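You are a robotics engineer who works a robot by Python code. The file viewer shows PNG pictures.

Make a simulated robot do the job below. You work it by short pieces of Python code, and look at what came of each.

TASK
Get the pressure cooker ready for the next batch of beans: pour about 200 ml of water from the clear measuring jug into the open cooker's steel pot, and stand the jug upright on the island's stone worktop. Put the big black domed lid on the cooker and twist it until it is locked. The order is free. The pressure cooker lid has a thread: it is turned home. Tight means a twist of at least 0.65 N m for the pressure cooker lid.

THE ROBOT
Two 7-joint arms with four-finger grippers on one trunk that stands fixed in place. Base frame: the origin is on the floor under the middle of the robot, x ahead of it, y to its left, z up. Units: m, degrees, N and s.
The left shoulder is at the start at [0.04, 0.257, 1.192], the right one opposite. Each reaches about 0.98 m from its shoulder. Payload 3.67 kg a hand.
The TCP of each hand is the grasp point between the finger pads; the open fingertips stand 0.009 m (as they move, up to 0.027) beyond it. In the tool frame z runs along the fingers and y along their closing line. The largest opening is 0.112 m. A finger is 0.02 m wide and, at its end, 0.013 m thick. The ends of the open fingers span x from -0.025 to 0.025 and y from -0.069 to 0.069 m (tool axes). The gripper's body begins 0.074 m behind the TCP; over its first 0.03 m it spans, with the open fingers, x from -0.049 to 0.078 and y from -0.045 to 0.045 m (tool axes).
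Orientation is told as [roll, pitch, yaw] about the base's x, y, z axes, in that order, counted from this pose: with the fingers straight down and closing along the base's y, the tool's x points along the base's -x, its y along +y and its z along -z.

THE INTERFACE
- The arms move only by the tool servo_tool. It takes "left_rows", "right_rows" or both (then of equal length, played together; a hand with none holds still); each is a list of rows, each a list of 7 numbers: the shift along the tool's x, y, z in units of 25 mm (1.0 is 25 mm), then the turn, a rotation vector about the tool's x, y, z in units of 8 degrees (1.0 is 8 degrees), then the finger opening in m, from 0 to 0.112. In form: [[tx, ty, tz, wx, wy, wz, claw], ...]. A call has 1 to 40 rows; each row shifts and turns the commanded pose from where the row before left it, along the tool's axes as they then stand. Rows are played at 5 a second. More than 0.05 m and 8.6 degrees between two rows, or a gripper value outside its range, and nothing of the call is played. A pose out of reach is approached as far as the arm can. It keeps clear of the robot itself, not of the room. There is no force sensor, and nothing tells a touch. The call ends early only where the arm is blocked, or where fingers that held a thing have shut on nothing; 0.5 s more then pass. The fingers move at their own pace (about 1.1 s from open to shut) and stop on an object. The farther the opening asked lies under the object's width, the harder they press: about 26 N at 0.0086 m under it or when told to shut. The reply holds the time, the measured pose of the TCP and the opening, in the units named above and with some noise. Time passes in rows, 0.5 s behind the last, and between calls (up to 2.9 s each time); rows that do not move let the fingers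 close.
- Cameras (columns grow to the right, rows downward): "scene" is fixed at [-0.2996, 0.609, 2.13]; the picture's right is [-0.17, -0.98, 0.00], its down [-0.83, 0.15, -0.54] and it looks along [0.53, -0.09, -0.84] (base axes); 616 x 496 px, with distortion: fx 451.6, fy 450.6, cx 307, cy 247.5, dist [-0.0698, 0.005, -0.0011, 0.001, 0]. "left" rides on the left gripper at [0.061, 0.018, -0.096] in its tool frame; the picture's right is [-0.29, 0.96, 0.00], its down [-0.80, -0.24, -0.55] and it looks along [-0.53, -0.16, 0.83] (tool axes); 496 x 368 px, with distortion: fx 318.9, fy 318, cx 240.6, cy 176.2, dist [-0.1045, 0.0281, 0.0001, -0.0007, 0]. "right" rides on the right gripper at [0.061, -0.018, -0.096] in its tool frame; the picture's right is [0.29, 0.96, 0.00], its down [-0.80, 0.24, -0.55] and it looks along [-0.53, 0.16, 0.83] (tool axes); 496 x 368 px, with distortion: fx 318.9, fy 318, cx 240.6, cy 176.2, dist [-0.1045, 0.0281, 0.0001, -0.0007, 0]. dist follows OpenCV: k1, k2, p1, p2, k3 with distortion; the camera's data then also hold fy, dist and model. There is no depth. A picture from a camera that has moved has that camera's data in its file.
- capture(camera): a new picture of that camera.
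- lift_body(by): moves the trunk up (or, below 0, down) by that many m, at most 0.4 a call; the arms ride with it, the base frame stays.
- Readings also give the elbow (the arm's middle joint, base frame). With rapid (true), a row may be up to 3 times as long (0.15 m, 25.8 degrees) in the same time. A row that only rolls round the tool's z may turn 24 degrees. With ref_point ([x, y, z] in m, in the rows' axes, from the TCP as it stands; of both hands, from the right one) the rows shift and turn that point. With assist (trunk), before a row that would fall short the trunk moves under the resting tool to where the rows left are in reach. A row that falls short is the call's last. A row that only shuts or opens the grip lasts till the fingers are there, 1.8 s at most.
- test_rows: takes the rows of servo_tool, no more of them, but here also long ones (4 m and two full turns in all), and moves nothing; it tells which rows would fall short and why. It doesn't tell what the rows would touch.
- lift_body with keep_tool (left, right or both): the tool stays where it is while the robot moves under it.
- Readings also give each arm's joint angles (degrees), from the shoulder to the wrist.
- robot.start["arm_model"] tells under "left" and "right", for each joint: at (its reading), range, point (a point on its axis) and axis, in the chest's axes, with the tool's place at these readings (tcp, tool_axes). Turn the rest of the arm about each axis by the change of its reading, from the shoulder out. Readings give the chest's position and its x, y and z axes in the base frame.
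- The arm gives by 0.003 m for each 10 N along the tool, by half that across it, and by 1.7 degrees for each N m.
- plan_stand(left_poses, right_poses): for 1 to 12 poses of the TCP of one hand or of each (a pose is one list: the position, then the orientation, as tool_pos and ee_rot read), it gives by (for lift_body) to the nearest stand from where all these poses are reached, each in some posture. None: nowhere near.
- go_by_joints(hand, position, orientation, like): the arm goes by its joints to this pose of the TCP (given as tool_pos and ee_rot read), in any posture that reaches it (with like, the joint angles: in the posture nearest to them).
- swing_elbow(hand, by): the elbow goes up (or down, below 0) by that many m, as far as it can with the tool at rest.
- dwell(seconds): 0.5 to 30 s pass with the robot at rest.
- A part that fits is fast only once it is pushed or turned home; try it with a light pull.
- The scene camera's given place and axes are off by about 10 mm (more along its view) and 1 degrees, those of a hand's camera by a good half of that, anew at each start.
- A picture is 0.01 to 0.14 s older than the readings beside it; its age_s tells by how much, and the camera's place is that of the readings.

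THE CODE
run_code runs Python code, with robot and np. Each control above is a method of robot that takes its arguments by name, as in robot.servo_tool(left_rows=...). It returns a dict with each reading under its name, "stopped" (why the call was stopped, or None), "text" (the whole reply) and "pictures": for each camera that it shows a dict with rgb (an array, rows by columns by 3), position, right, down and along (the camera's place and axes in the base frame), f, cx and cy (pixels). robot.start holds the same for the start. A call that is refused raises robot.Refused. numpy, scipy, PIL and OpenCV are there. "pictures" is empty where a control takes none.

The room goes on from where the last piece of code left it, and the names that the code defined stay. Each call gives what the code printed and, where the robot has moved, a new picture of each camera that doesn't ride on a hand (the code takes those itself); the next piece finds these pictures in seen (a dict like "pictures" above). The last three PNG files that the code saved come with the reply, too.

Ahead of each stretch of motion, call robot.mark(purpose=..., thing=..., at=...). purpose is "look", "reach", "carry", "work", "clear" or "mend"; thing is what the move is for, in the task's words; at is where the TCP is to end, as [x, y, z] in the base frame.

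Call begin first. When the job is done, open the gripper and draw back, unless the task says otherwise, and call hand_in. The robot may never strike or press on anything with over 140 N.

Request:
begin()

```text
The code runs in /workdir/runs/start0.
clock: 0.0
left_tool_pos: [0.4001, 0.4279, 1.4652]
left_ee_rot: [-0.1, -0.1, 0.1]
left_opening: 0.1117
left_joint angles: [5.1, 146.6, 16.0, 75.7, 146.1, -115.3, 5.5]
left_elbow: [0.0448, 0.4424, 1.4923]
right_tool_pos: [0.4278, 0.0366, 1.4676]
right_ee_rot: [0.0, -0.1, 0.0]
right_opening: 0.1119
right_joint angles: [151.1, 4.2, -105.7, 56.3, -32.4, 115.0, -123.1]
right_elbow: [0.2182, -0.2504, 1.4975]
trunk travel left (down, up): [-0.313, 0.201]
chest position: [0.0046, 0.0028, 1.192]
chest axes: [[1.0, 0.0002, -0.0032], [-0.0002, 1.0, -0.0017], [0.0032, 0.0017, 1.0]]
at 0 s; pictures: scene
```

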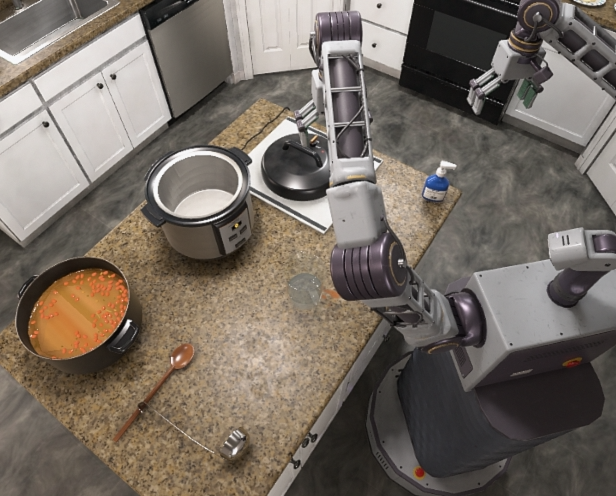

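```python
import numpy as np, cv2, json
from PIL import Image
print(robot.start.keys())
print(robot.start['text'])
print(json.dumps(robot.start['arm_model'],default=lambda o: np.array(o).tolist()))
P={}
for c in ['scene','left','right']:
    r=robot.capture(camera=c)
    p=r['pictures'][c]; P[c]=p
    print(c,{k:v for k,v in p.items() if k!='rgb'})
    Image.fromarray(p['rgb']).resize((p['rgb'].shape[1]*2,p['rgb'].shape[0]*2),Image.LANCZOS).save(c+'0.png')
```

```text
dict_keys(['stopped', 'text', 'clock', 'left_tool_pos', 'left_ee_rot', 'left_opening', 'left_joint angles', 'left_elbow', 'right_tool_pos', 'right_ee_rot', 'right_opening', 'right_joint angles', 'right_elbow', 'trunk travel left (down, up)', 'chest position', 'chest axes', 'pictures', 'arm_model'])
clock: 0.0
left_tool_pos: [0.4001, 0.4279, 1.4652]
left_ee_rot: [-0.1, -0.1, 0.1]
left_opening: 0.1117
left_joint angles: [5.1, 146.6, 16.0, 75.7, 146.1, -115.3, 5.5]
left_elbow: [0.0448, 0.4424, 1.4923]
right_tool_pos: [0.4278, 0.0366, 1.4676]
right_ee_rot: [0.0, -0.1, 0.0]
right_opening: 0.1119
right_joint angles: [151.1, 4.2, -105.7, 56.3, -32.4, 115.0, -123.1]
right_elbow: [0.2182, -0.2504, 1.4975]
trunk travel left (down, up): [-0.313, 0.201]
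chest position: [0.0046, 0.0028, 1.192]
chest axes: [[1.0, 0.0002, -0.0032], [-0.0002, 1.0, -0.0017], [0.0032, 0.0017, 1.0]]
{"left": {"at": [5.06, 146.64, 15.97, 75.74, 146.1, -115.26, 5.52], "range": [[-66.0, 170.0], [-23.0, 147.0], [-147.0, 147.0], [2.0, 144.0], [-164.0, 164.0], [-115.0, 115.0], [-172.0, 172.0]], "point": [[0.0362, 0.179, 0.0013], [0.0362, 0.2545, 0.0015], [0.0281, 0.3123, 0.0893], [0.0398, 0.4398, 0.3018], [0.1444, 0.4476, 0.3818], [0.3878, 0.4237, 0.5002], [0.3884, 0.4238, 0.4452]], "axis": [[0.0, -1.0, -0.0017], [0.9958, -0.0002, 0.0914], [0.0763, -0.5485, -0.8327], [0.3223, 0.8038, -0.5], [-0.8956, 0.088, -0.436], [-0.0966, -0.9953, -0.0024], [-0.0105, -0.0014, 0.9999]], "slides": [false, false, false, false, false, false, false], "tcp": [0.3901, 0.424, 0.2787], "tool_axes": [[-0.9999, 0.0004, -0.0105], [0.0004, 1.0, 0.0014], [0.0105, 0.0014, -0.9999]]}, "right": {"at": [151.11, 4.16, -105.71, 56.32, -32.36, 115.04, -123.08], "range": [[-66.0, 170.0], [-23.0, 147.0], [-147.0, 147.0], [2.0, 144.0], [-164.0, 164.0], [-115.0, 115.0], [-172.0, 172.0]], "point": [[0.0362, -0.1831, 0.0007], [0.0362, -0.2586, 0.0006], [0.0867, -0.2664, 0.0928], [0.2133, -0.2536, 0.3058], [0.2841, -0.1759, 0.3855], [0.4175, 0.03, 0.5021], [0.4179, 0.0302, 0.4471]], "axis": [[0.0, -1.0, -0.0017], [0.8771, 0.0008, -0.4802], [0.479, -0.074, 0.8747], [-0.8349, 0.2692, 0.48], [0.4912, 0.758, 0.4292], [-0.8381, 0.5454, -0.0041], [0.007, 0.0033, -1.0]], "slides": [false, false, false, false, false, false, false], "tcp": [0.4191, 0.0308, 0.2806], "tool_axes": [[-1.0, -0.0005, -0.007], [-0.0005, 1.0, 0.0033], [0.007, 0.0033, -1.0]]}}
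scene {'position': array([-0.2996,  0.609 ,  2.13  ]), 'right': array([-0.173 , -0.9849,  0.    ]), 'down': array([-0.8321,  0.1461, -0.535 ]), 'along': array([ 0.527 , -0.0926, -0.8448]), 'f': 451.6, 'cx': 307.0, 'cy': 247.5, 'fy': 450.6, 'dist': array([-0.0698,  0.005 , -0.0011,  0.001 ,  0.    ]), 'model': 'radial', 'age_s': 0.066}
left {'position': array([0.3387, 0.4472, 1.561 ]), 'right': array([ 0.2898,  0.957 , -0.0016]), 'down': array([ 0.7946, -0.2396,  0.5578]), 'along': array([ 0.5334, -0.163 , -0.8299]), 'f': 318.9, 'cx': 240.6, 'cy': 176.2, 'fy': 318.0, 'dist': array([-1.045e-01,  2.810e-02,  1.000e-04, -7.000e-04,  0.000e+00]), 'model': 'radial', 'age_s': 0.041}
right {'position': array([0.3655, 0.0164, 1.5647]), 'right': array([-2.890e-01,  9.574e-01, -9.000e-04]), 'down': array([0.7971, 0.2411, 0.5535]), 'along': array([ 0.5302,  0.1592, -0.8328]), 'f': 318.9, 'cx': 240.6, 'cy': 176.2, 'fy': 318.0, 'dist': array([-1.045e-01,  2.810e-02,  1.000e-04, -7.000e-04,  0.000e+00]), 'model': 'radial', 'age_s': 0.017}
at 0 s; pictures: scene0.png, left0.png, right0.png
```

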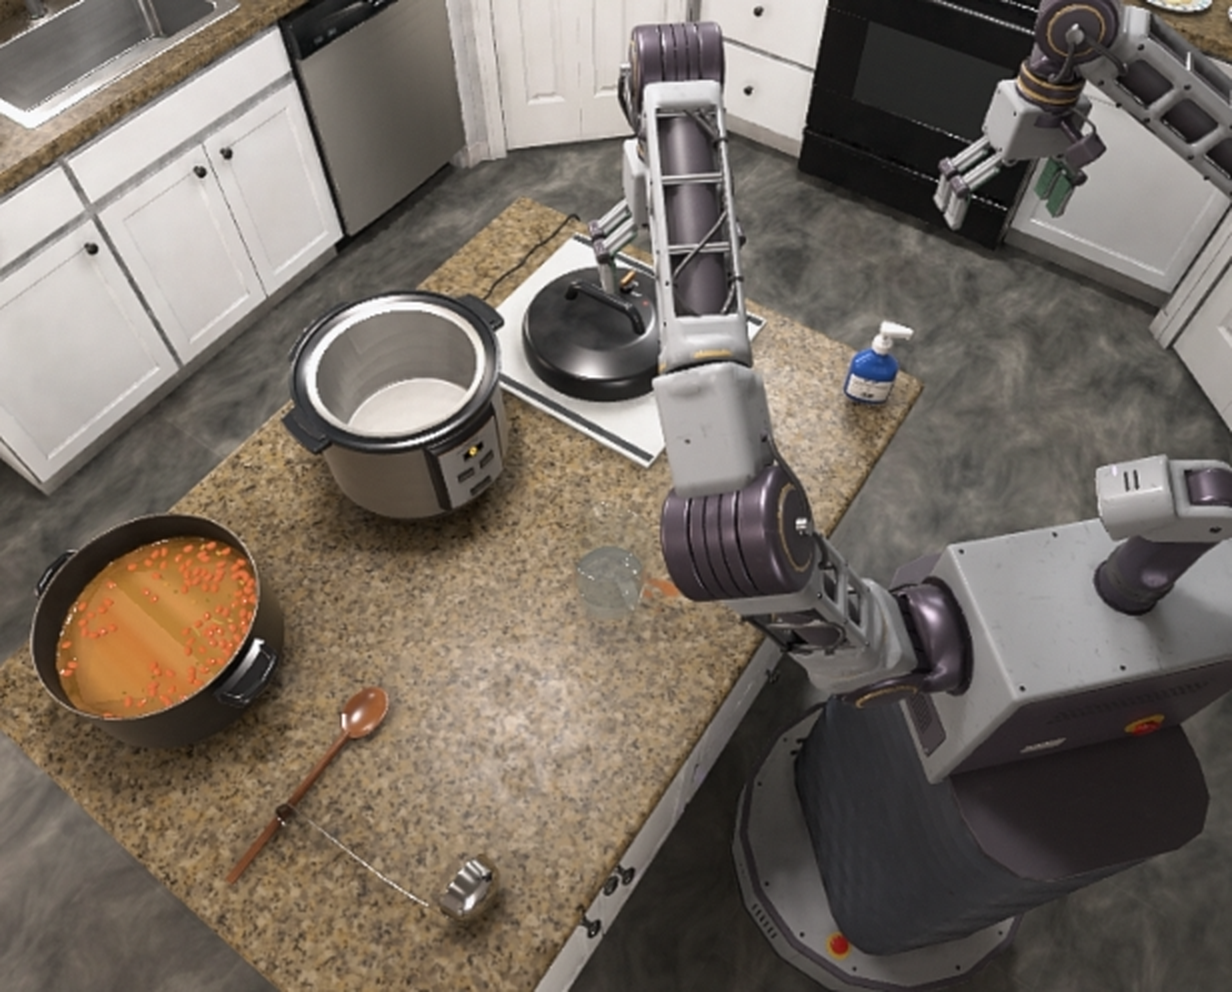

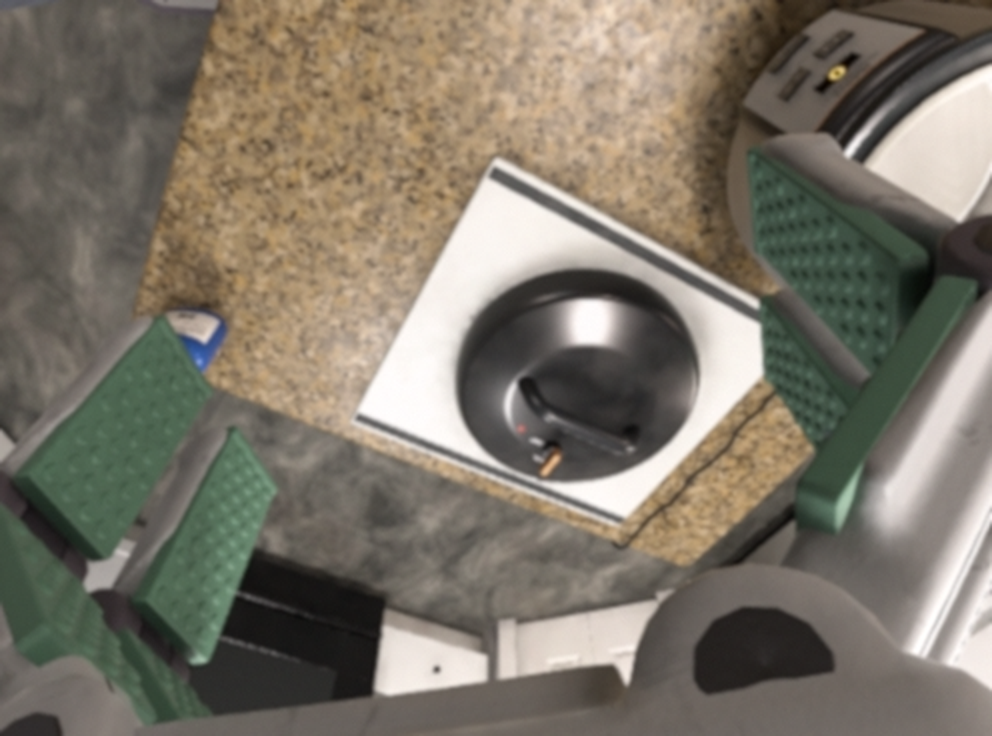

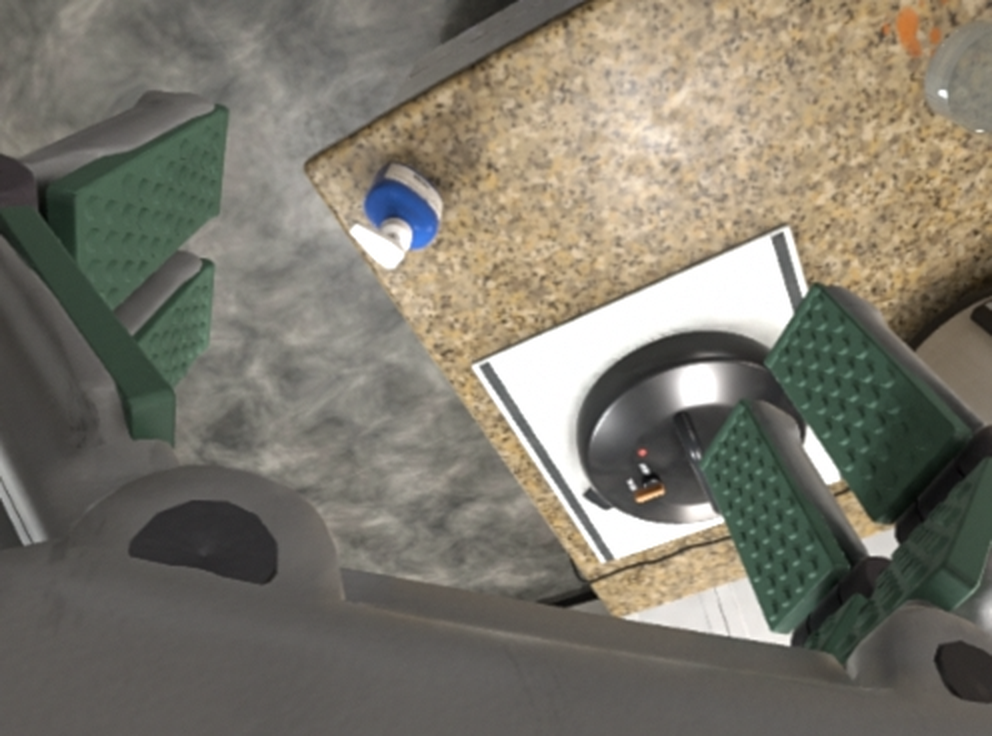

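```python
from scipy.spatial.transform import Rotation as Rot
from scipy.optimize import least_squares
def Kd(p): return np.array([[p['f'],0,p['cx']],[0,p['fy'],p['cy']],[0,0,1.]]), np.array(p['dist'],float)
def Rc(p):
    M=np.array([p['right'],p['down'],p['along']],float).T
    u,s,vt=np.linalg.svd(M); return u@vt
def ray(p,uv):
    K,d=Kd(p)
    n=cv2.undistortPointsIter(np.array(uv,float).reshape(-1,1,2),K,d,None,None,(3,50,1e-9)).reshape(-1,2)
    v=np.c_[n,np.ones(len(n))]@Rc(p).T
    v/=np.linalg.norm(v,axis=1)[:,None]
    return v if np.ndim(uv)>1 else v[0]
def onz(p,uv,z):
    v=ray(p,uv); o=np.array(p['position'])
    return o+v*((z-o[2])/v[...,2])[...,None]
def proj(p,X):
    K,d=Kd(p); X=np.array(X,float)
    Xc=(X.reshape(-1,3)-p['position'])@Rc(p)
    uv=cv2.projectPoints(Xc,np.zeros(3),np.zeros(3),K,d)[0].reshape(-1,2)
    return uv if X.ndim>1 else uv[0]
def tri(obs):
    A=np.zeros((3,3));b=np.zeros(3)
    for p,uv in obs:
        v=ray(p,uv);M=np.eye(3)-np.outer(v,v);A+=M;b+=M@p['position']
    X=np.linalg.solve(A,b)
    return X,[np.round(proj(p,X)-uv,1) for p,uv in obs]
def crop(p,x0,y0,x1,y1,s,name,pts=None,grid=20,gamma=1.0):
    im=p['rgb'] if isinstance(p,dict) else p
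    c=im[y0:y1,x0:x1]
    if gamma!=1: c=(255*(c/255.)**gamma).astype(np.uint8)
    c=cv2.resize(c,None,fx=s,fy=s,interpolation=cv2.INTER_CUBIC).copy()
    f=lambda u,v:(int(round((u-x0+.5)*s-.5)),int(round((v-y0+.5)*s-.5)))
    if grid:
        for u in range(-(-x0//grid)*grid,x1,grid):
            a=f(u,y0)[0];cv2.line(c,(a,0),(a,8),(255,255,0),1);cv2.putText(c,str(u),(a-10,20),0,.4,(0,255,255),1)
            for v in range(-(-y0//grid)*grid,y1,grid): cv2.circle(c,f(u,v),1,(0,255,255),-1)
        for v in range(-(-y0//grid)*grid,y1,grid):
            a=f(x0,v)[1];cv2.line(c,(0,a),(8,a),(255,255,0),1);cv2.putText(c,str(v),(10,a+4),0,.4,(0,255,255),1)
    if pts is not None:
        for u,v in pts:
            if abs(u)<5000 and abs(v)<5000: cv2.circle(c,f(u,v),1,(255,0,0),-1)
    if name: Image.fromarray(c).save(name)
    return c
S0,L0,R0=P['scene'],P['left'],P['right']
np.set_printoptions(precision=4,suppress=True)
print(tri([(S0,(324,233)),(L0,(248.5,78)),(R0,(394.5,113))]))
print(tri([(S0,(383,160.5)),(L0,(177,211)),(R0,(236,182))]))
print(tri([(S0,(289,116.5)),(L0,(310,262)),(R0,(303,281))]))
print(tri([(S0,(461,190)),(R0,(152,81))]))
print(tri([(S0,(262,98)),(L0,(343,283)),(R0,(308,311))]))
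crop(S0,265,225,365,325,9,'a.png')
crop(S0,130,125,270,270,7,'b.png')
crop(R0,416,0,496,90,9,'c.png')
```

```text
(array([0.5174, 0.411 , 0.9152]), [array([-0.6, -3.4]), array([ 1.1, -5.2]), array([-2.4, -1.5])])
(array([0.799 , 0.1329, 0.9132]), [array([-0. , -3.5]), array([ 0.3, -4.6]), array([-0.7, -0.6])])
(array([1.0817, 0.4357, 0.9288]), [array([ 0.6, -4.6]), array([ 0.7, -3.9]), array([ 0.3, -2.1])])
(array([ 0.6121, -0.1061,  0.8974]), [array([0.2, 0.1]), array([0.2, 0.4])])
(array([1.2306, 0.523 , 0.9186]), [array([ 1.2, -5.6]), array([ 1.4, -3.2]), array([ 0.7, -3.8])])
at 0 s; pictures: a.png, b.png, c.png
```

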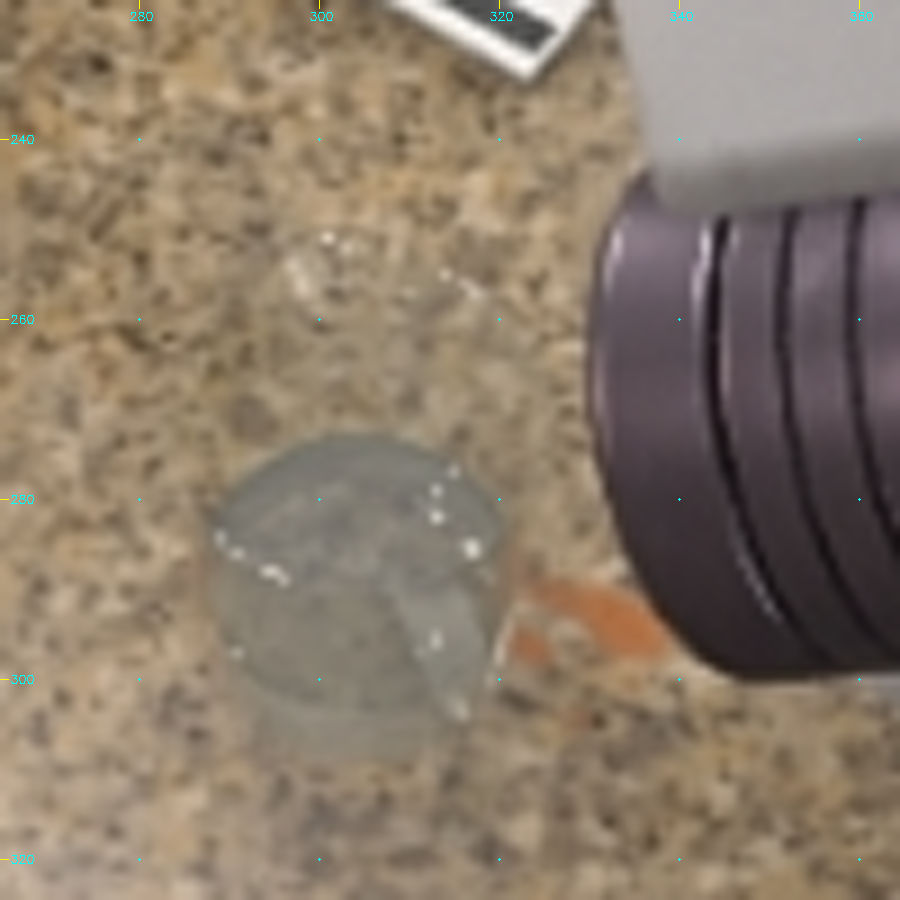

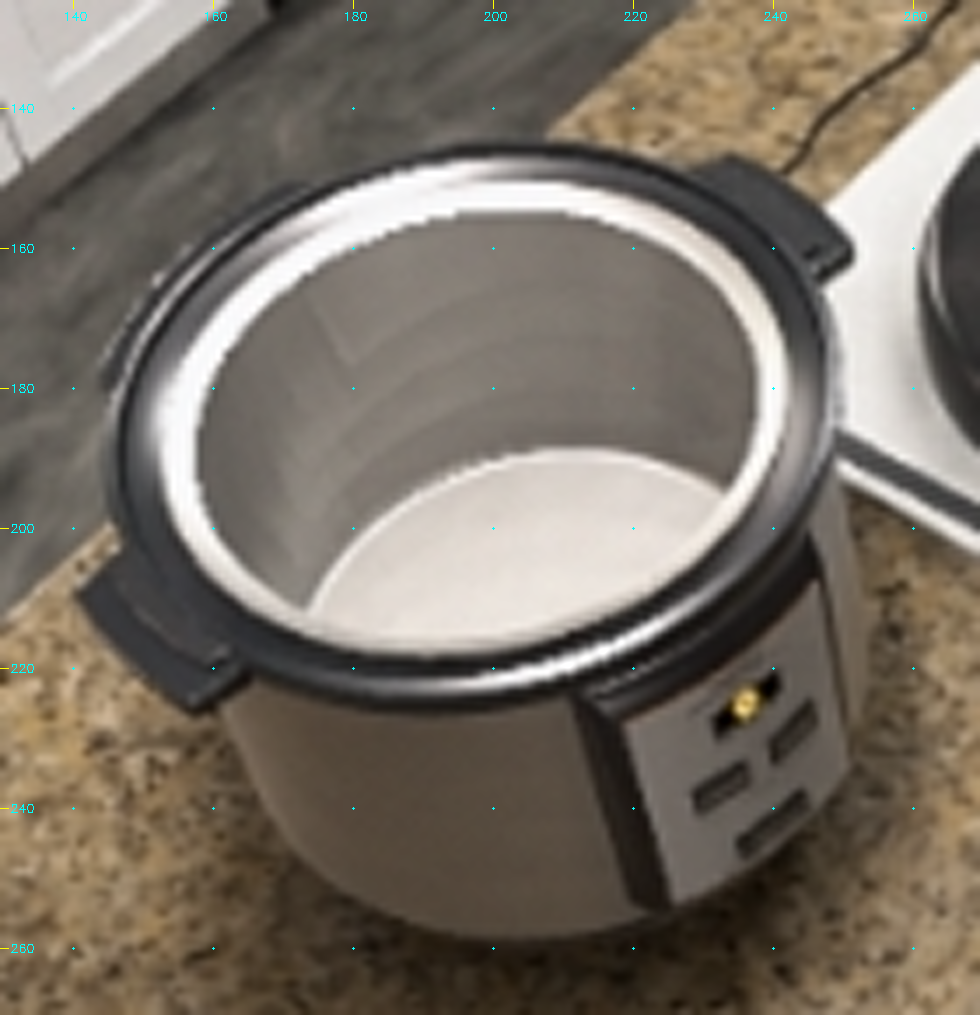

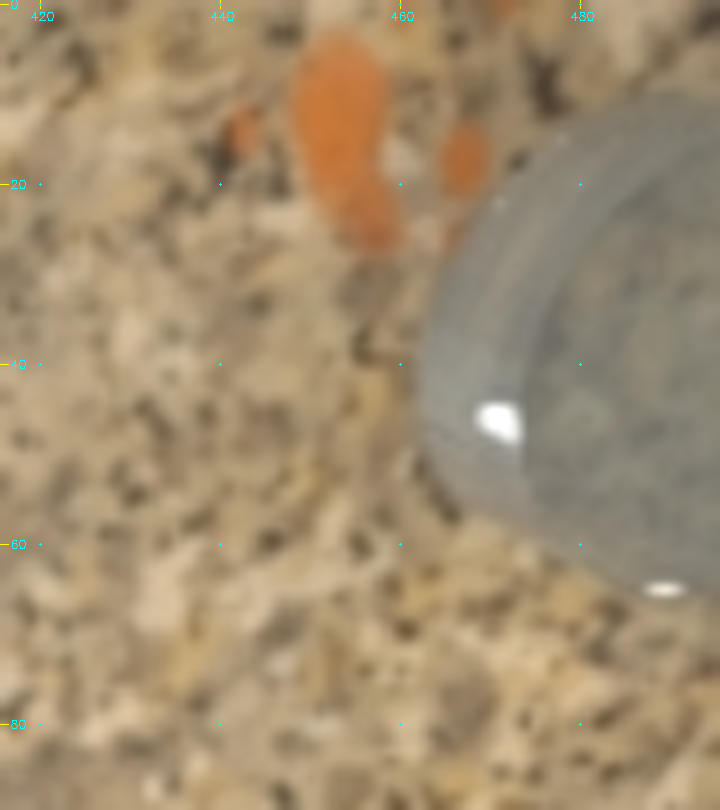

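```python
def cap(c,n=8):
    ps=[robot.capture(camera=c) for i in range(n)]
    p=dict(ps[-1]['pictures'][c])
    p['avg']=np.mean([q['pictures'][c]['rgb'].astype(float) for q in ps],0)
    p['rgb']=np.clip(p['avg'].round(),0,255).astype(np.uint8)
    for k in ['position','right','down','along']: p[k]=np.mean([q['pictures'][c][k] for q in ps],0)
    p['cam']=c; p['last']={k:v for k,v in ps[-1].items() if k!='pictures'}
    p['sd']=np.std([q['pictures'][c]['rgb'].astype(float) for q in ps],0).mean()
    return p
import time
t=time.time()
S0=cap('scene',16);L0=cap('left');R0=cap('right')
print(time.time()-t, S0['sd'], L0['sd'], R0['sd'], S0['last'])
crop(S0,265,235,345,325,10,'a.png')
lab=cv2.cvtColor((S0['avg']/255).astype(np.float32),cv2.COLOR_RGB2HSV)
sat=np.clip((lab[...,1]-.1)/.4*255,0,255).astype(np.uint8)
crop(np.dstack([sat]*3),265,235,345,325,10,'b.png')
crop(L0,215,120,365,255,7,'c.png',gamma=.7)
```

```text
9.528620481491089 0.729218004982668 4.5247707978730975 3.7439418287222446 {'stopped': None, 'text': 'taken', 'taken': ''}
at 0 s; pictures: a.png, b.png, c.png
```

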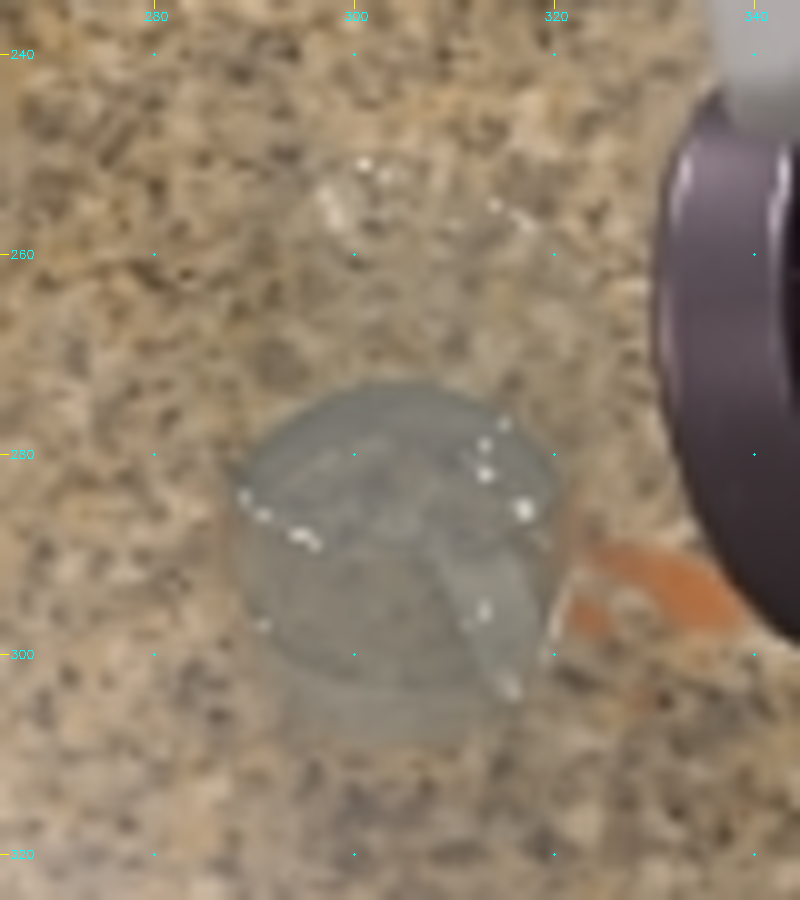

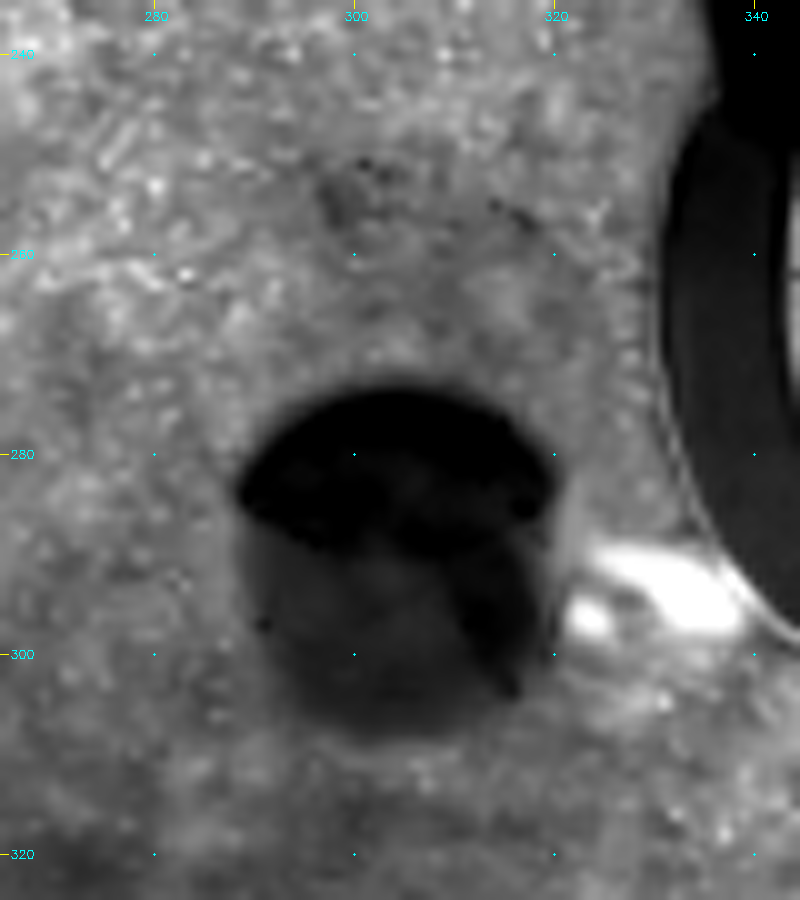

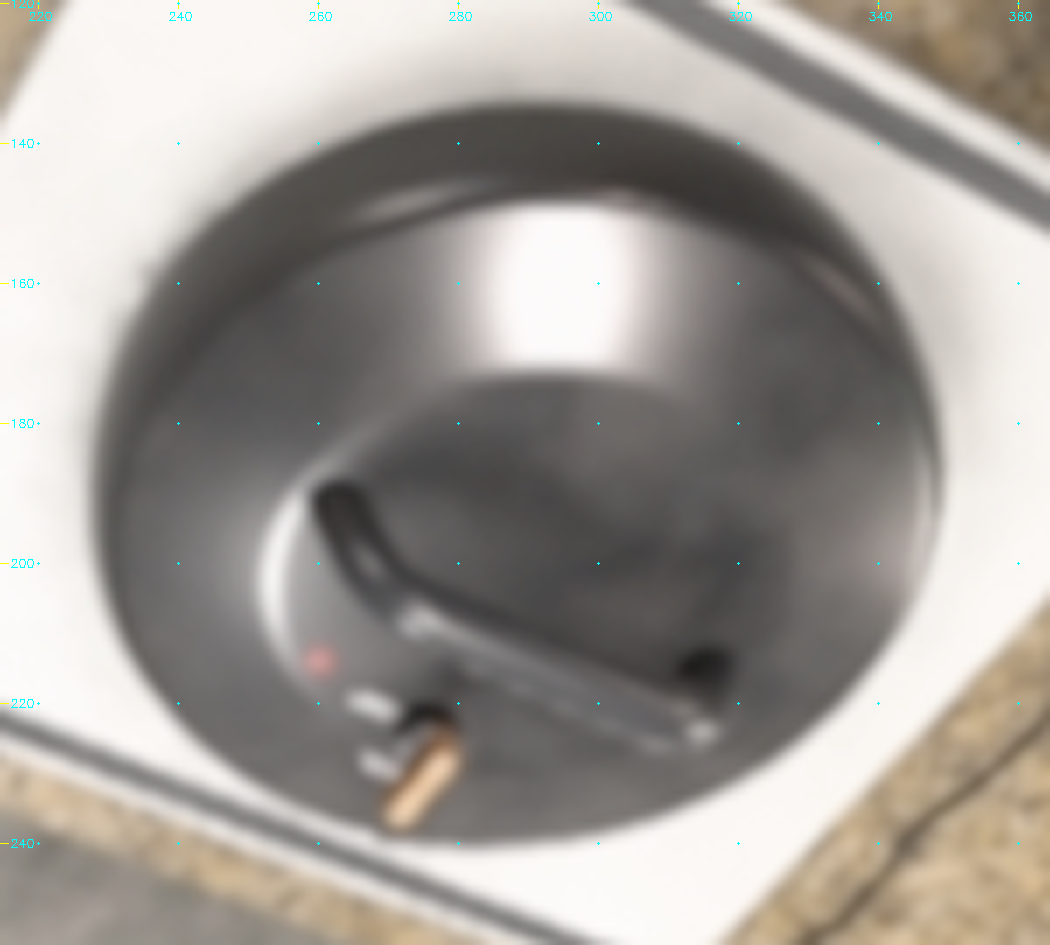

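```python
def ortho(p,z,x0,x1,y0,y1,res=0.002):
    xs=np.arange(x1,x0,-res); ys=np.arange(y1,y0,-res)
    X,Y=np.meshgrid(xs,ys,indexing='ij')
    W=np.stack([X,Y,np.full_like(X,z)],-1)
    C=(W-p['position'])@Rc(p)
    zc=np.maximum(C[...,2],1e-3)
    a=C[...,0]/zc;b=C[...,1]/zc;r2=a*a+b*b
    k1,k2,p1,p2,k3=p['dist'];g=1+k1*r2+k2*r2*r2
    u=p['f']*(a*g+2*p1*a*b+p2*(r2+2*a*a))+p['cx'];v=p['fy']*(b*g+p1*(r2+2*b*b)+2*p2*a*b)+p['cy']
    u[(r2>1.6)|(C[...,2]<.02)]=-100
    im=cv2.remap(p['rgb'],u.astype(np.float32),v.astype(np.float32),cv2.INTER_CUBIC)
    return im,np.dstack([u,v]),W
def match(pa,pb,z,box,res=0.002,h=16,sr=20,step=20,thr=.6):
    A,ua,W=ortho(pa,z,*box,res);B,ub,_=ortho(pb,z,*box,res)
    def pre(I):
        g=cv2.cvtColor(I,cv2.COLOR_RGB2GRAY).astype(np.float32)
        return cv2.GaussianBlur(g,(0,0),1.0)-cv2.GaussianBlur(g,(0,0),5)
    def gran(I):
        hsv=cv2.cvtColor(cv2.GaussianBlur(I,(0,0),2),cv2.COLOR_RGB2HSV)
        return (hsv[...,0]>8)&(hsv[...,0]<25)&(hsv[...,1]>45)&(hsv[...,2]>50)
    a,b=pre(A),pre(B);ma,mb=gran(A),gran(B);out=[]
    for i in range(h+sr,a.shape[0]-h-sr-1,step):
        for j in range(h+sr,a.shape[1]-h-sr-1,step):
            if ma[i-h:i+h+1,j-h:j+h+1].mean()<.97 or mb[i-h:i+h+1,j-h:j+h+1].mean()<.9: continue
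            r=cv2.matchTemplate(b[i-h-sr:i+h+sr+1,j-h-sr:j+h+sr+1],a[i-h:i+h+1,j-h:j+h+1],cv2.TM_CCOEFF_NORMED)
            k,l=np.unravel_index(r.argmax(),r.shape)
            if r[k,l]<thr or min(k,l)==0 or max(k,l)==2*sr: continue
            dk=.5*(r[k-1,l]-r[k+1,l])/(r[k-1,l]-2*r[k,l]+r[k+1,l]);dl=.5*(r[k,l-1]-r[k,l+1])/(r[k,l-1]-2*r[k,l]+r[k,l+1])
            ii,jj=i+k-sr+dk,j+l-sr+dl
            q=[float(cv2.getRectSubPix(ub[...,m].astype(np.float32),(1,1),(float(jj),float(ii)))[0,0]) for m in (0,1)]
            out.append((*ua[i,j],*q,r[k,l]))
    return np.array(out)
box=(-.1,1.3,-.2,1.5)
M={}
M['S0','L0']=match(S0,L0,.91,box);M['S0','R0']=match(S0,R0,.91,box);M['L0','R0']=match(L0,R0,.91,box)
print({k:len(v) for k,v in M.items()})
V={'S0':S0,'L0':L0,'R0':R0}
CI={'scene':0,'left':6,'right':12}
def corr(p,x=None):
    if x is None: x=CAL
    if 'raw' in p: p=p['raw']
    i=CI[p['cam']];R=Rc(p);q=dict(p);q['raw']=p
    q['position']=p['position']+R@x[i:i+3];R2=R@Rot.from_rotvec(x[i+3:i+6]).as_matrix()
    q['right'],q['down'],q['along']=R2.T
    return q
sig=np.r_[.006,.006,.012,[np.radians(.6)]*3,[.0035,.0035,.006],[np.radians(.35)]*3,[.0035,.0035,.006],[np.radians(.35)]*3]
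def res(x):
    r=[x[:18]/sig]
    for (a,b),m in M.items():
        if len(m)==0: continue
        pa,pb=corr(V[a],x),corr(V[b],x)
        r.append(((proj(pb,onz(pa,m[:,:2],x[18]))-m[:,2:4])/.3).ravel())
    return np.concatenate(r)
s=least_squares(res,np.r_[np.zeros(18),.91],loss='soft_l1',x_scale=.01)
CAL=s.x;print(CAL,np.median(np.abs(s.fun[18:]))*.3,np.sqrt(np.diag(np.linalg.inv(s.jac.T@s.jac))))
ZT=CAL[18]
def showortho(p,z,box,res,name,g=.1):
    im=ortho(p,z,*box,res)[0].copy()
    for x in np.arange(np.ceil(box[0]/g)*g,box[1],g):
        i=int(round((box[1]-x)/res));cv2.putText(im,'%.2f'%x,(0,i+4),0,.4,(0,255,255),1)
        for y in np.arange(np.ceil(box[2]/g)*g,box[3],g):
            j=int(round((box[3]-y)/res));cv2.circle(im,(j,i),1,(0,255,255),-1);cv2.putText(im,'%.2f'%y,(j-14,12),0,.4,(0,255,255),1)
    if name: Image.fromarray(im).save(name)
    return im
showortho(corr(S0),ZT,(-.3,1.4,-.3,1.5),.002,'a.png');
```

```text
{('S0', 'L0'): 20, ('S0', 'R0'): 30, ('L0', 'R0'): 64}
[ 0.0008  0.003   0.0138  0.0142  0.0043  0.0107  0.0002 -0.003  -0.0039
  0.0046 -0.0032 -0.0019 -0.0016  0.0049  0.0003  0.0088 -0.005  -0.0012
  0.9143] 0.05033622501470348 [0.0039 0.0047 0.0102 0.0013 0.0027 0.0035 0.003  0.0037 0.0047 0.0017
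 0.0028 0.0036 0.0038 0.004  0.0046 0.0013 0.0028 0.0035 0.0077]
at 0 s; pictures: a.png
```

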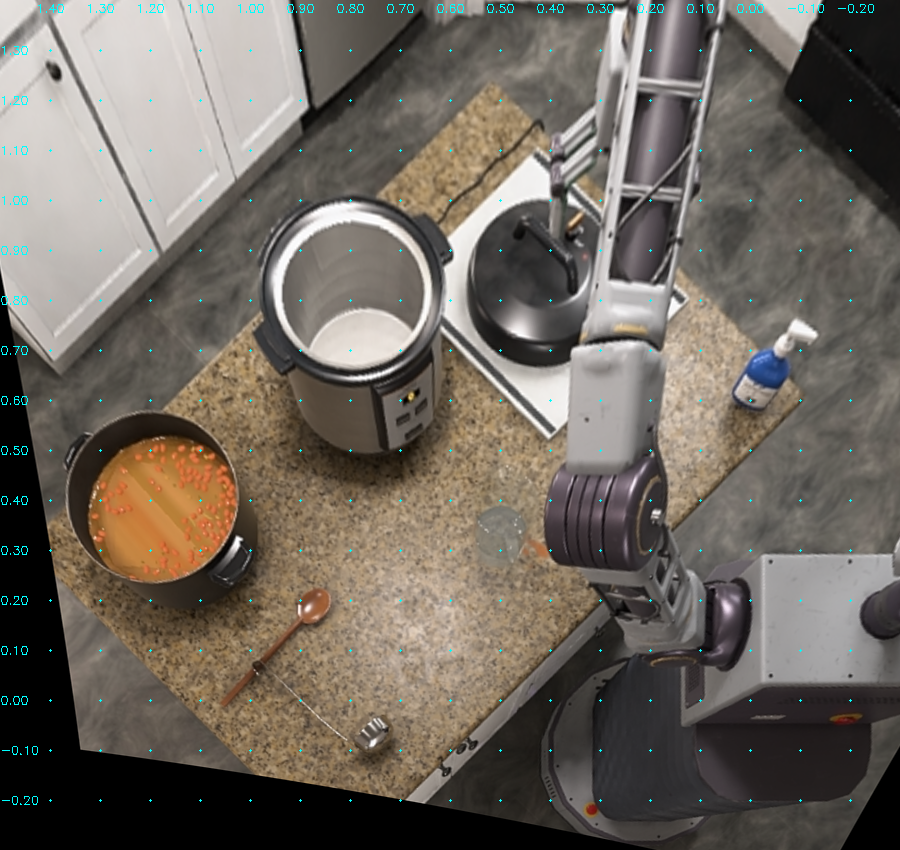

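```python
S,L,R=corr(S0),corr(L0),corr(R0)
crop(L0,350,0,496,130,7,'a.png',gamma=.8)
crop(R0,275,155,415,275,7,'b.png',gamma=.7)
crop(S0,250,120,345,210,10,'c.png',gamma=.7)
print('button',tri([(S,(235.9,225)),(L,(418,36.5))]))
print('red',tri([(S,(323,151)),(L,(260.3,214)),(R,(320.5,226))]))
```

```text
button (array([0.4776, 0.6688, 1.0883]), [array([0., 0.]), array([0., 0.])])
red (array([0.8124, 0.3474, 0.9912]), [array([-0.4, -0. ]), array([-0.6,  0.1]), array([ 0. , -0.1])])
at 0 s; pictures: a.png, b.png, c.png
```

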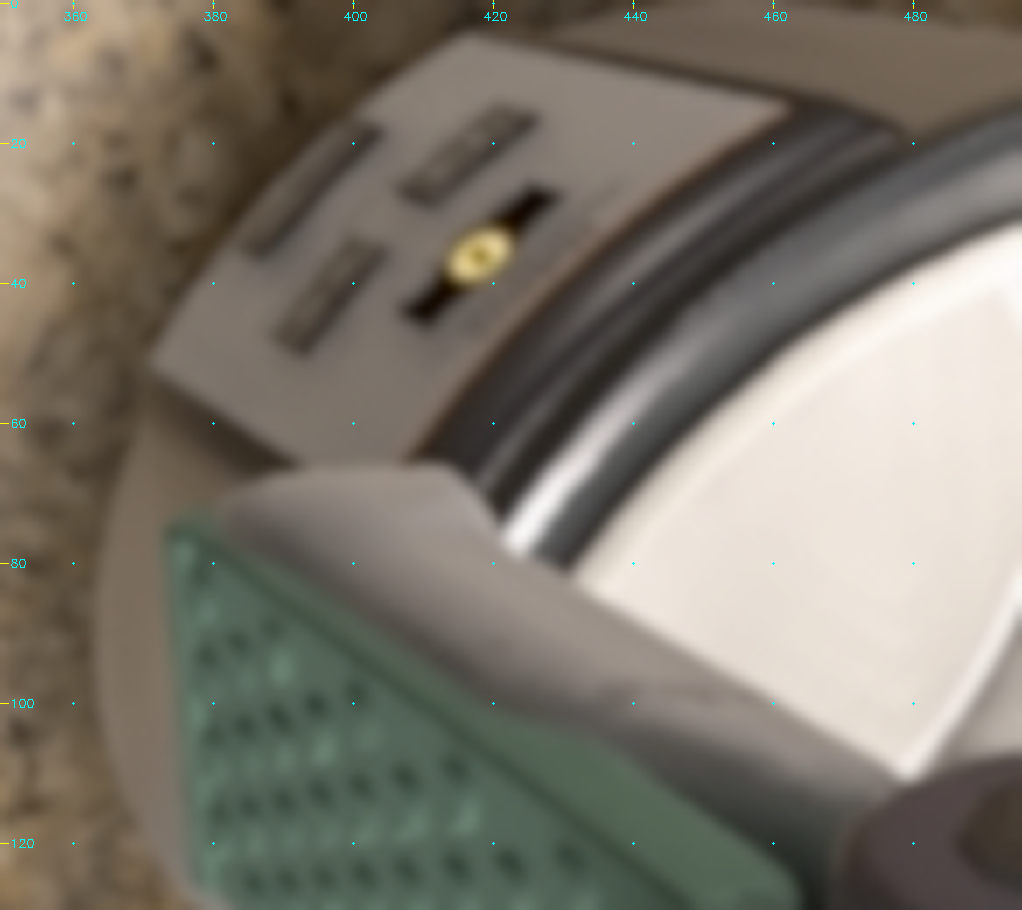

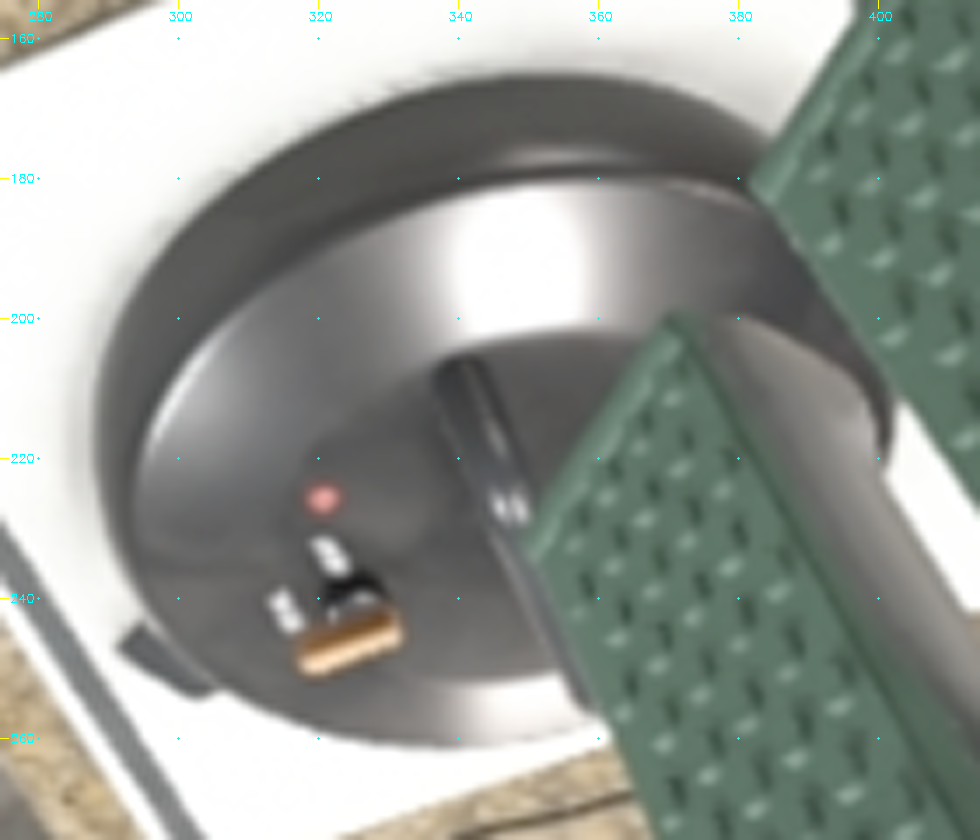

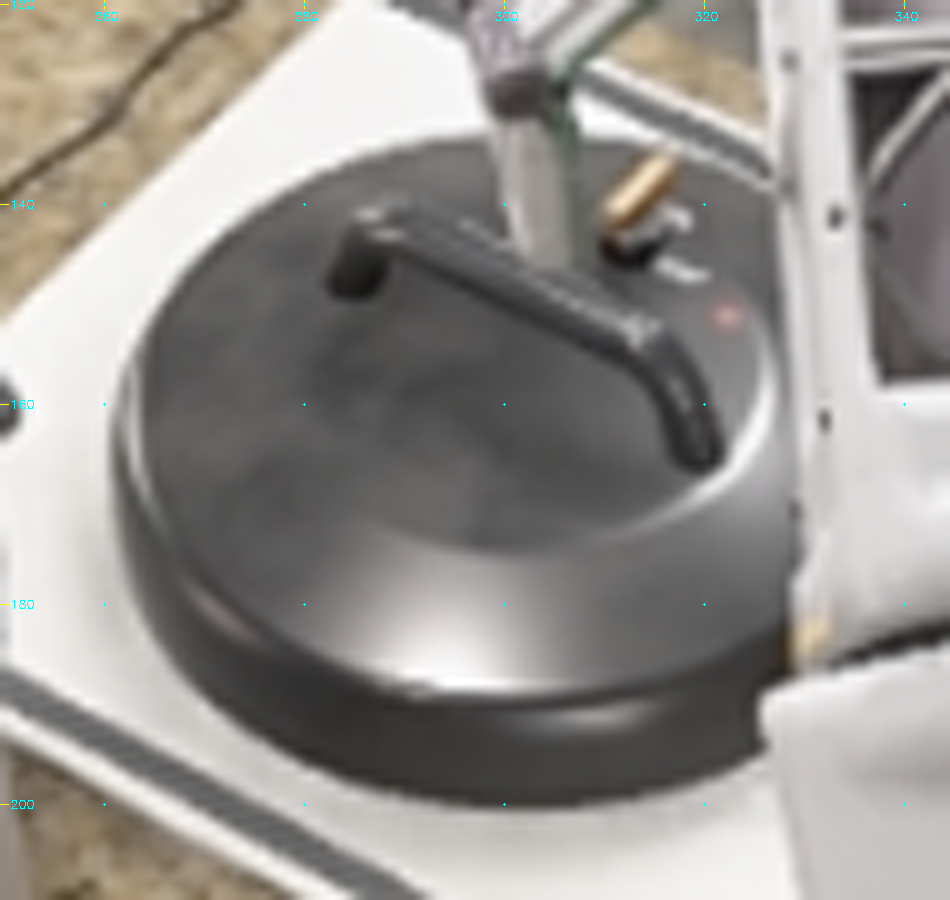

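```python
def uvc(x0,y0,s,pts): return (np.array(pts,float)+.5)/s-.5+[x0,y0]
def circ(c,r,z,n=120):
    a=np.linspace(0,2*np.pi,n,endpoint=False);return np.c_[c[0]+r*np.cos(a),c[1]+r*np.sin(a),np.full(n,z)]
def fitc(obs,x0,z=None):
    def f(x):
        zz=x[3] if z is None else z
        return np.concatenate([np.linalg.norm(onz(p,uv,zz)[:,:2]-x[:2],axis=1)-x[2] for p,uv in obs])
    s=least_squares(f,x0);return s.x,np.abs(s.fun).max()
lb=[(S,uvc(250,120,10,[(135,600),(200,695),(300,765),(400,795),(520,810),(650,795),(760,755)])),
    (L,uvc(215,120,7,[(110,380),(160,270),(280,170),(400,122),(540,100),(700,125),(830,200),(900,300)])),
    (R,uvc(275,155,7,[(95,420),(125,290),(200,205),(320,125),(440,85),(570,72),(700,95),(775,135)]))]
print('lid bottom',fitc(lb,[.8,.4,.14,.92]))
lt=[(S,uvc(250,120,10,[(140,340),(200,240),(300,172),(420,140),(600,135),(770,190),(130,470),(200,590),(300,665),(500,705),(700,672)])),
    (L,uvc(215,120,7,[(120,620),(200,745),(330,825),(480,850),(640,828),(780,755),(890,640),(935,520),(560,196),(760,228)])),
    (R,uvc(275,155,7,[(128,500),(160,380),(250,280),(400,203),(600,174),(720,185),(220,688),(330,732),(470,748),(600,728)]))]
print('lid shoulder',fitc(lt,[.8,.4,.14,.96]))
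print('foot1',tri([(S,uvc(250,120,10,(700,452))),(L,uvc(215,120,7,(337,500))),(R,uvc(275,155,7,(457,372)))]))
print('foot2',tri([(S,uvc(250,120,10,(354,280))),(L,uvc(215,120,7,(708,668)))]))
print('knee1',tri([(S,uvc(250,120,10,(640,328))),(L,uvc(215,120,7,(412,618))),(R,uvc(275,155,7,(508,508)))]))
print('knee2',tri([(S,uvc(250,120,10,(378,220))),(L,uvc(215,120,7,(692,738)))]))
print('vent',tri([(S,uvc(250,120,10,(640,190))),(L,uvc(215,120,7,(422,782))),(R,uvc(275,155,7,(352,645)))]))
print('tab',onz(R,uvc(275,155,7,[(120,648),(200,697)]),.935))
cin=[(S,uvc(130,125,7,[(197,450),(230,350),(310,275),(400,228),(520,210),(620,225),(700,270),(750,340),(757,410),(730,485),(300,608),(230,545)]))]
for z in (1.12,1.14,1.16,1.18): print(z,'cooker inner',fitc(cin,[.6,.7,.11],z))
cout=[(S,uvc(130,125,7,[(107,450),(135,340),(200,250),(300,185),(400,150),(520,141),(640,157),(740,205),(810,280),(835,380),(820,500),(750,595),(650,665),(540,703),(430,712),(320,698),(160,585)])),
      (L,uvc(350,0,7,[(500,515),(560,420),(650,320),(780,215),(900,148),(1010,100)]))]
print('outer',fitc(cout,[.6,.7,.14,1.15]))
print('floor',[fitc([(S,uvc(130,125,7,[(312,605),(360,540),(450,478),(560,452),(650,460),(720,492)])),(L,uvc(350,0,7,[(915,772),(970,690),(1015,600)]))],[.6,.75,.1,.95])])
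print('base',fitc([(S,uvc(130,125,7,[(285,850),(350,900),(440,930),(530,940),(620,928)]))],[.6,.75,.14],ZT+.02))
print('handles',onz(S,uvc(130,125,7,[(78,592),(192,708),(725,157),(852,248)]),1.15))
# jug
wat=[(S,uvc(265,235,10,[(238,480),(290,420),(340,390),(400,380),(470,395),(530,440),(560,495),(235,570),(265,630),(330,675),(400,690)])),
     (R,uvc(416,0,9,[(715,150),(640,195),(570,280),(525,380),(525,470),(570,545),(640,590),(715,608)]))]
print('water',fitc(wat,[.3,.5,.05,.96]))
print('jug base',fitc([(S,uvc(265,235,10,[(262,690),(300,728),(350,745),(400,748),(450,740),(500,715)])),(R,uvc(416,0,9,[(715,95),(660,92),(570,135),(490,215),(440,290),(420,380)]))],[.3,.5,.05,.92]))
for z in (1.0,1.02,1.04,1.06): print(z,'rim',fitc([(S,uvc(265,235,10,[(244,497),(263,515),(300,535),(316,543),(400,555),(494,207),(528,225),(524,510)]))],[.3,.5,.05],z))
```

```text
lid bottom (array([0.8027, 0.4221, 0.1462, 0.9265]), np.float64(0.002559123541355318))
lid shoulder (array([0.8048, 0.4228, 0.1386, 0.9698]), np.float64(0.0034333405822915275))
foot1 (array([0.7516, 0.3703, 0.9878]), [array([0.1, 0.4]), array([-0.2,  0. ]), array([0. , 0.7])])
foot2 (array([0.8527, 0.4733, 0.992 ]), [array([-0., -0.]), array([-0., -0.])])
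knee1 (array([0.7713, 0.3872, 1.0298]), [array([0.2, 0.5]), array([ 0. , -0.1]), array([0. , 0.9])])
knee2 (array([0.8697, 0.4622, 1.0039]), [array([-0.2, -0.3]), array([-0.3, -0.4])])
vent (array([0.8522, 0.3721, 1.0168]), [array([-0.1,  0. ]), array([-0.1,  0.1]), array([0., 0.])])
tab [[0.9515 0.3357 0.935 ]
 [0.9686 0.3778 0.935 ]]
1.12 cooker inner (array([0.6252, 0.7621, 0.1173]), np.float64(0.0013302307284378395))
1.14 cooker inner (array([0.6067, 0.759 , 0.1149]), np.float64(0.001303538546894717))
1.16 cooker inner (array([0.5882, 0.7559, 0.1126]), np.float64(0.001276846289481104))
1.18 cooker inner (array([0.5698, 0.7528, 0.1102]), np.float64(0.0012501540296902536))
outer (array([0.6093, 0.761 , 0.1536, 1.1415]), np.float64(0.008080403911846917))
floor [(array([0.6072, 0.7598, 0.1112, 0.9853]), np.float64(0.0021611745683092765))]
base (array([0.6402, 0.7587, 0.1602]), np.float64(0.0005902497386418293))
handles [[0.5343 0.9181 1.15  ]
 [0.4686 0.8735 1.15  ]
 [0.7237 0.6452 1.15  ]
 [0.6594 0.5975 1.15  ]]
water (array([0.3134, 0.5045, 0.0495, 0.9605]), np.float64(0.003297027352751787))
jug base (array([0.3123, 0.5069, 0.0471, 0.9149]), np.float64(0.0013664368182418826))
1.0 rim (array([0.3453, 0.4991, 0.0608]), np.float64(0.0008695539435146712))
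1.02 rim (array([0.3339, 0.501 , 0.0597]), np.float64(0.0008539831079294666))
1.04 rim (array([0.3224, 0.5029, 0.0586]), np.float64(0.0008384076644920788))
1.06 rim (array([0.3109, 0.5049, 0.0576]), np.float64(0.0008228340033846274))
at 0 s; pictures: none, as the robot has not moved
```

```python
JC=np.array([.313,.505])
for nm,px,z in [('h top root',(475,555),1.04),('h knee',(500,660),1.03),('h low',(510,690),.97),('spout',(350,170),1.056)]:
    X=onz(S,uvc(265,235,10,px),z);d=X[:2]-JC;print(nm,X,np.hypot(*d),np.degrees(np.arctan2(d[1],d[0])))
AM=robot.start['arm_model']
R00=np.diag([-1.,1,-1])
def rpy2R(r): return Rot.from_euler('xyz',r,degrees=True).as_matrix()@R00
def R2rpy(R): return Rot.from_matrix(R@R00).as_euler('xyz',degrees=True)
def fk(q,chest,hand='left',axes=np.eye(3)):
    m=AM[hand];T=np.eye(4);T[:3,:3]=np.array(axes).T;T[:3,3]=chest;pts=[]
    for i in range(7):
        a=np.array(m['axis'][i]);a/=np.linalg.norm(a);p=np.array(m['point'][i])
        pts.append(T[:3,:3]@p+T[:3,3])
        A=np.eye(4);A[:3,:3]=cv2.Rodrigues(a*np.radians(q[i]-m['at'][i]))[0];A[:3,3]=p-A[:3,:3]@p;T=T@A
    return T[:3,:3]@m['tcp']+T[:3,3],T[:3,:3]@np.array(m['tool_axes']).T,np.array(pts)
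st=robot.start
print(fk(st['left_joint angles'],st['chest position'],'left',st['chest axes']))
def ik(p,R,q0,chest,hand='left',w=1e-4,mid=0):
    rg=np.array(AM[hand]['range']);q0=np.clip(q0,rg[:,0]+.5,rg[:,1]-.5)
    def f(q):
        a,b,_=fk(q,chest,hand,st['chest axes'])
        return np.r_[a-p,.3*cv2.Rodrigues(b@R.T)[0].ravel(),w*np.radians(q-q0),mid*((q-rg.mean(1))/(np.ptp(rg,axis=1)/2))**3]
    s=least_squares(f,q0,bounds=rg.T,x_scale=50,max_nfev=60);return s.x,np.linalg.norm(s.fun[:6])
def Rz(a): return Rot.from_euler('z',a,degrees=True).as_matrix()
def Ry(a): return Rot.from_euler('y',a,degrees=True).as_matrix()
def Rx(a): return Rot.from_euler('x',a,degrees=True).as_matrix()
def Rdir(az,down,flip=False):
    R=Rz(az)@Ry(down-90)@R00
    return R@Rz(180) if flip else R
rng=np.random.default_rng(0)
ch=np.array(st['chest position'])
for q4 in (2,10,20,30,140,144):
    q=np.array(st['left_joint angles']);q[3]=q4;pts=fk(q,ch)[2];print(q4,np.linalg.norm(pts[5]-pts[1]))
az=15
for dz in (0,.19):
  for flip in (0,1):
    for th in (20,35,50):
        p=np.r_[JC-.09*np.array([np.cos(np.radians(az)),np.sin(np.radians(az))]),1.0]
        out=[]
        for k in range(6):
            rg=np.array(AM['left']['range']);q0=st['left_joint angles'] if k==0 else rng.uniform(rg[:,0],rg[:,1])
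            q,e=ik(p,Rdir(az,th,flip),q0,ch+[0,0,dz],mid=.003)
            if e<.002 and all(np.abs(q-o).max()>25 for o in out): out.append(q)
        print(dz,flip,th,[(list(map(int,o)),fk(o,ch+[0,0,dz])[2][3].round(2)) for o in out])
```

```text
h top root [0.26  0.492 1.04 ] 0.05459485977265836 -166.23418926917384
h knee [0.2328 0.4904 1.03  ] 0.08154252896634312 -169.6856023759968
h low [0.2522 0.483  0.97  ] 0.0646800444540471 -160.10970466092718
spout [0.3772 0.5049 1.056 ] 0.06418494115161276 -0.05113533026404622
(array([0.3952, 0.4275, 1.4692]), array([[-0.9999,  0.0007,  0.0082],
       [ 0.0007,  1.    , -0.0011],
       [-0.0082, -0.0011, -0.9999]]), array([[0.0408, 0.1818, 1.1929],
       [0.0408, 0.2573, 1.193 ],
       [0.0329, 0.3153, 1.2806],
       [0.0451, 0.4433, 1.4928],
       [0.1498, 0.4513, 1.5726],
       [0.3934, 0.4277, 1.6907],
       [0.3939, 0.4277, 1.6357]]))
2 0.7520206367278099
10 0.7537926098844819
20 0.7508649379728977
30 0.7422463309970283
140 0.32079475194111073
144 0.29708782359854513
0 0 20 []
0 0 35 []
0 0 50 []
0 1 20 []
0 1 35 []
0 1 50 []
0.19 0 20 [([1, 103, -93, 134, -69, -81, 150], array([0.04, 0.61, 1.44])), ([-1, 103, -91, 134, 111, 82, -29], array([0.04, 0.61, 1.44]))]
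0.19 0 35 [([10, 114, -96, 141, -59, -61, 147], array([0.02, 0.59, 1.5 ])), ([145, 61, 119, 141, 126, 76, -21], array([0.13, 0.58, 1.49])), ([38, 118, -119, 141, 118, 51, -39], array([-0.06,  0.58,  1.48]))]
0.19 0 50 []
0.19 1 20 [([-3, 103, -89, 134, -68, -82, -29], array([0.04, 0.61, 1.44])), ([-65, -14, 36, 134, -73, 21, -85], array([-0.26,  0.19,  1.22])), ([3, 103, -95, 134, 110, 81, 150], array([0.03, 0.61, 1.44]))]
0.19 1 35 [([144, 61, 121, 141, -53, -77, -21], array([0.14, 0.58, 1.49])), ([-1, 113, -86, 141, -58, -65, -29], array([0.05, 0.59, 1.5 ])), ([-61, -16, 41, 141, 62, -36, 137], array([-0.25,  0.18,  1.2 ])), ([13, 114, -99, 141, 120, 60, 147], array([0.01, 0.59, 1.49]))]
0.19 1 50 []
at 0 s; pictures: none, as the robot has not moved
```

```python
def pose(p,R): return [float(v) for v in np.r_[p,R2rpy(R)]]
def u2(a): return np.array([np.cos(np.radians(a)),np.sin(np.radians(a))])
for nm,ps in dict(jug=[pose(np.r_[JC-.09*u2(12),1.0],Rdir(12,15)),pose(np.r_[JC-.15*u2(12),1.01],Rdir(12,15)),pose([.52,.68,1.32],Rdir(40,95))],
                  lid=[pose([.803,.422,1.03],Rdir(45,90))],lid75=[pose([.803,.422,1.03],Rdir(45,75))],cook=[pose([.607,.76,1.24],Rdir(45,90))]).items():
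    print(nm,robot.plan_stand(left_poses=ps)['text'])
crop(S0,455,0,575,125,8,'a.png',gamma=.8)
```

```text
jug by: 0.2
lid by: None
lid75 by: None
cook by: None
at 0 s; pictures: scene, a.png
```

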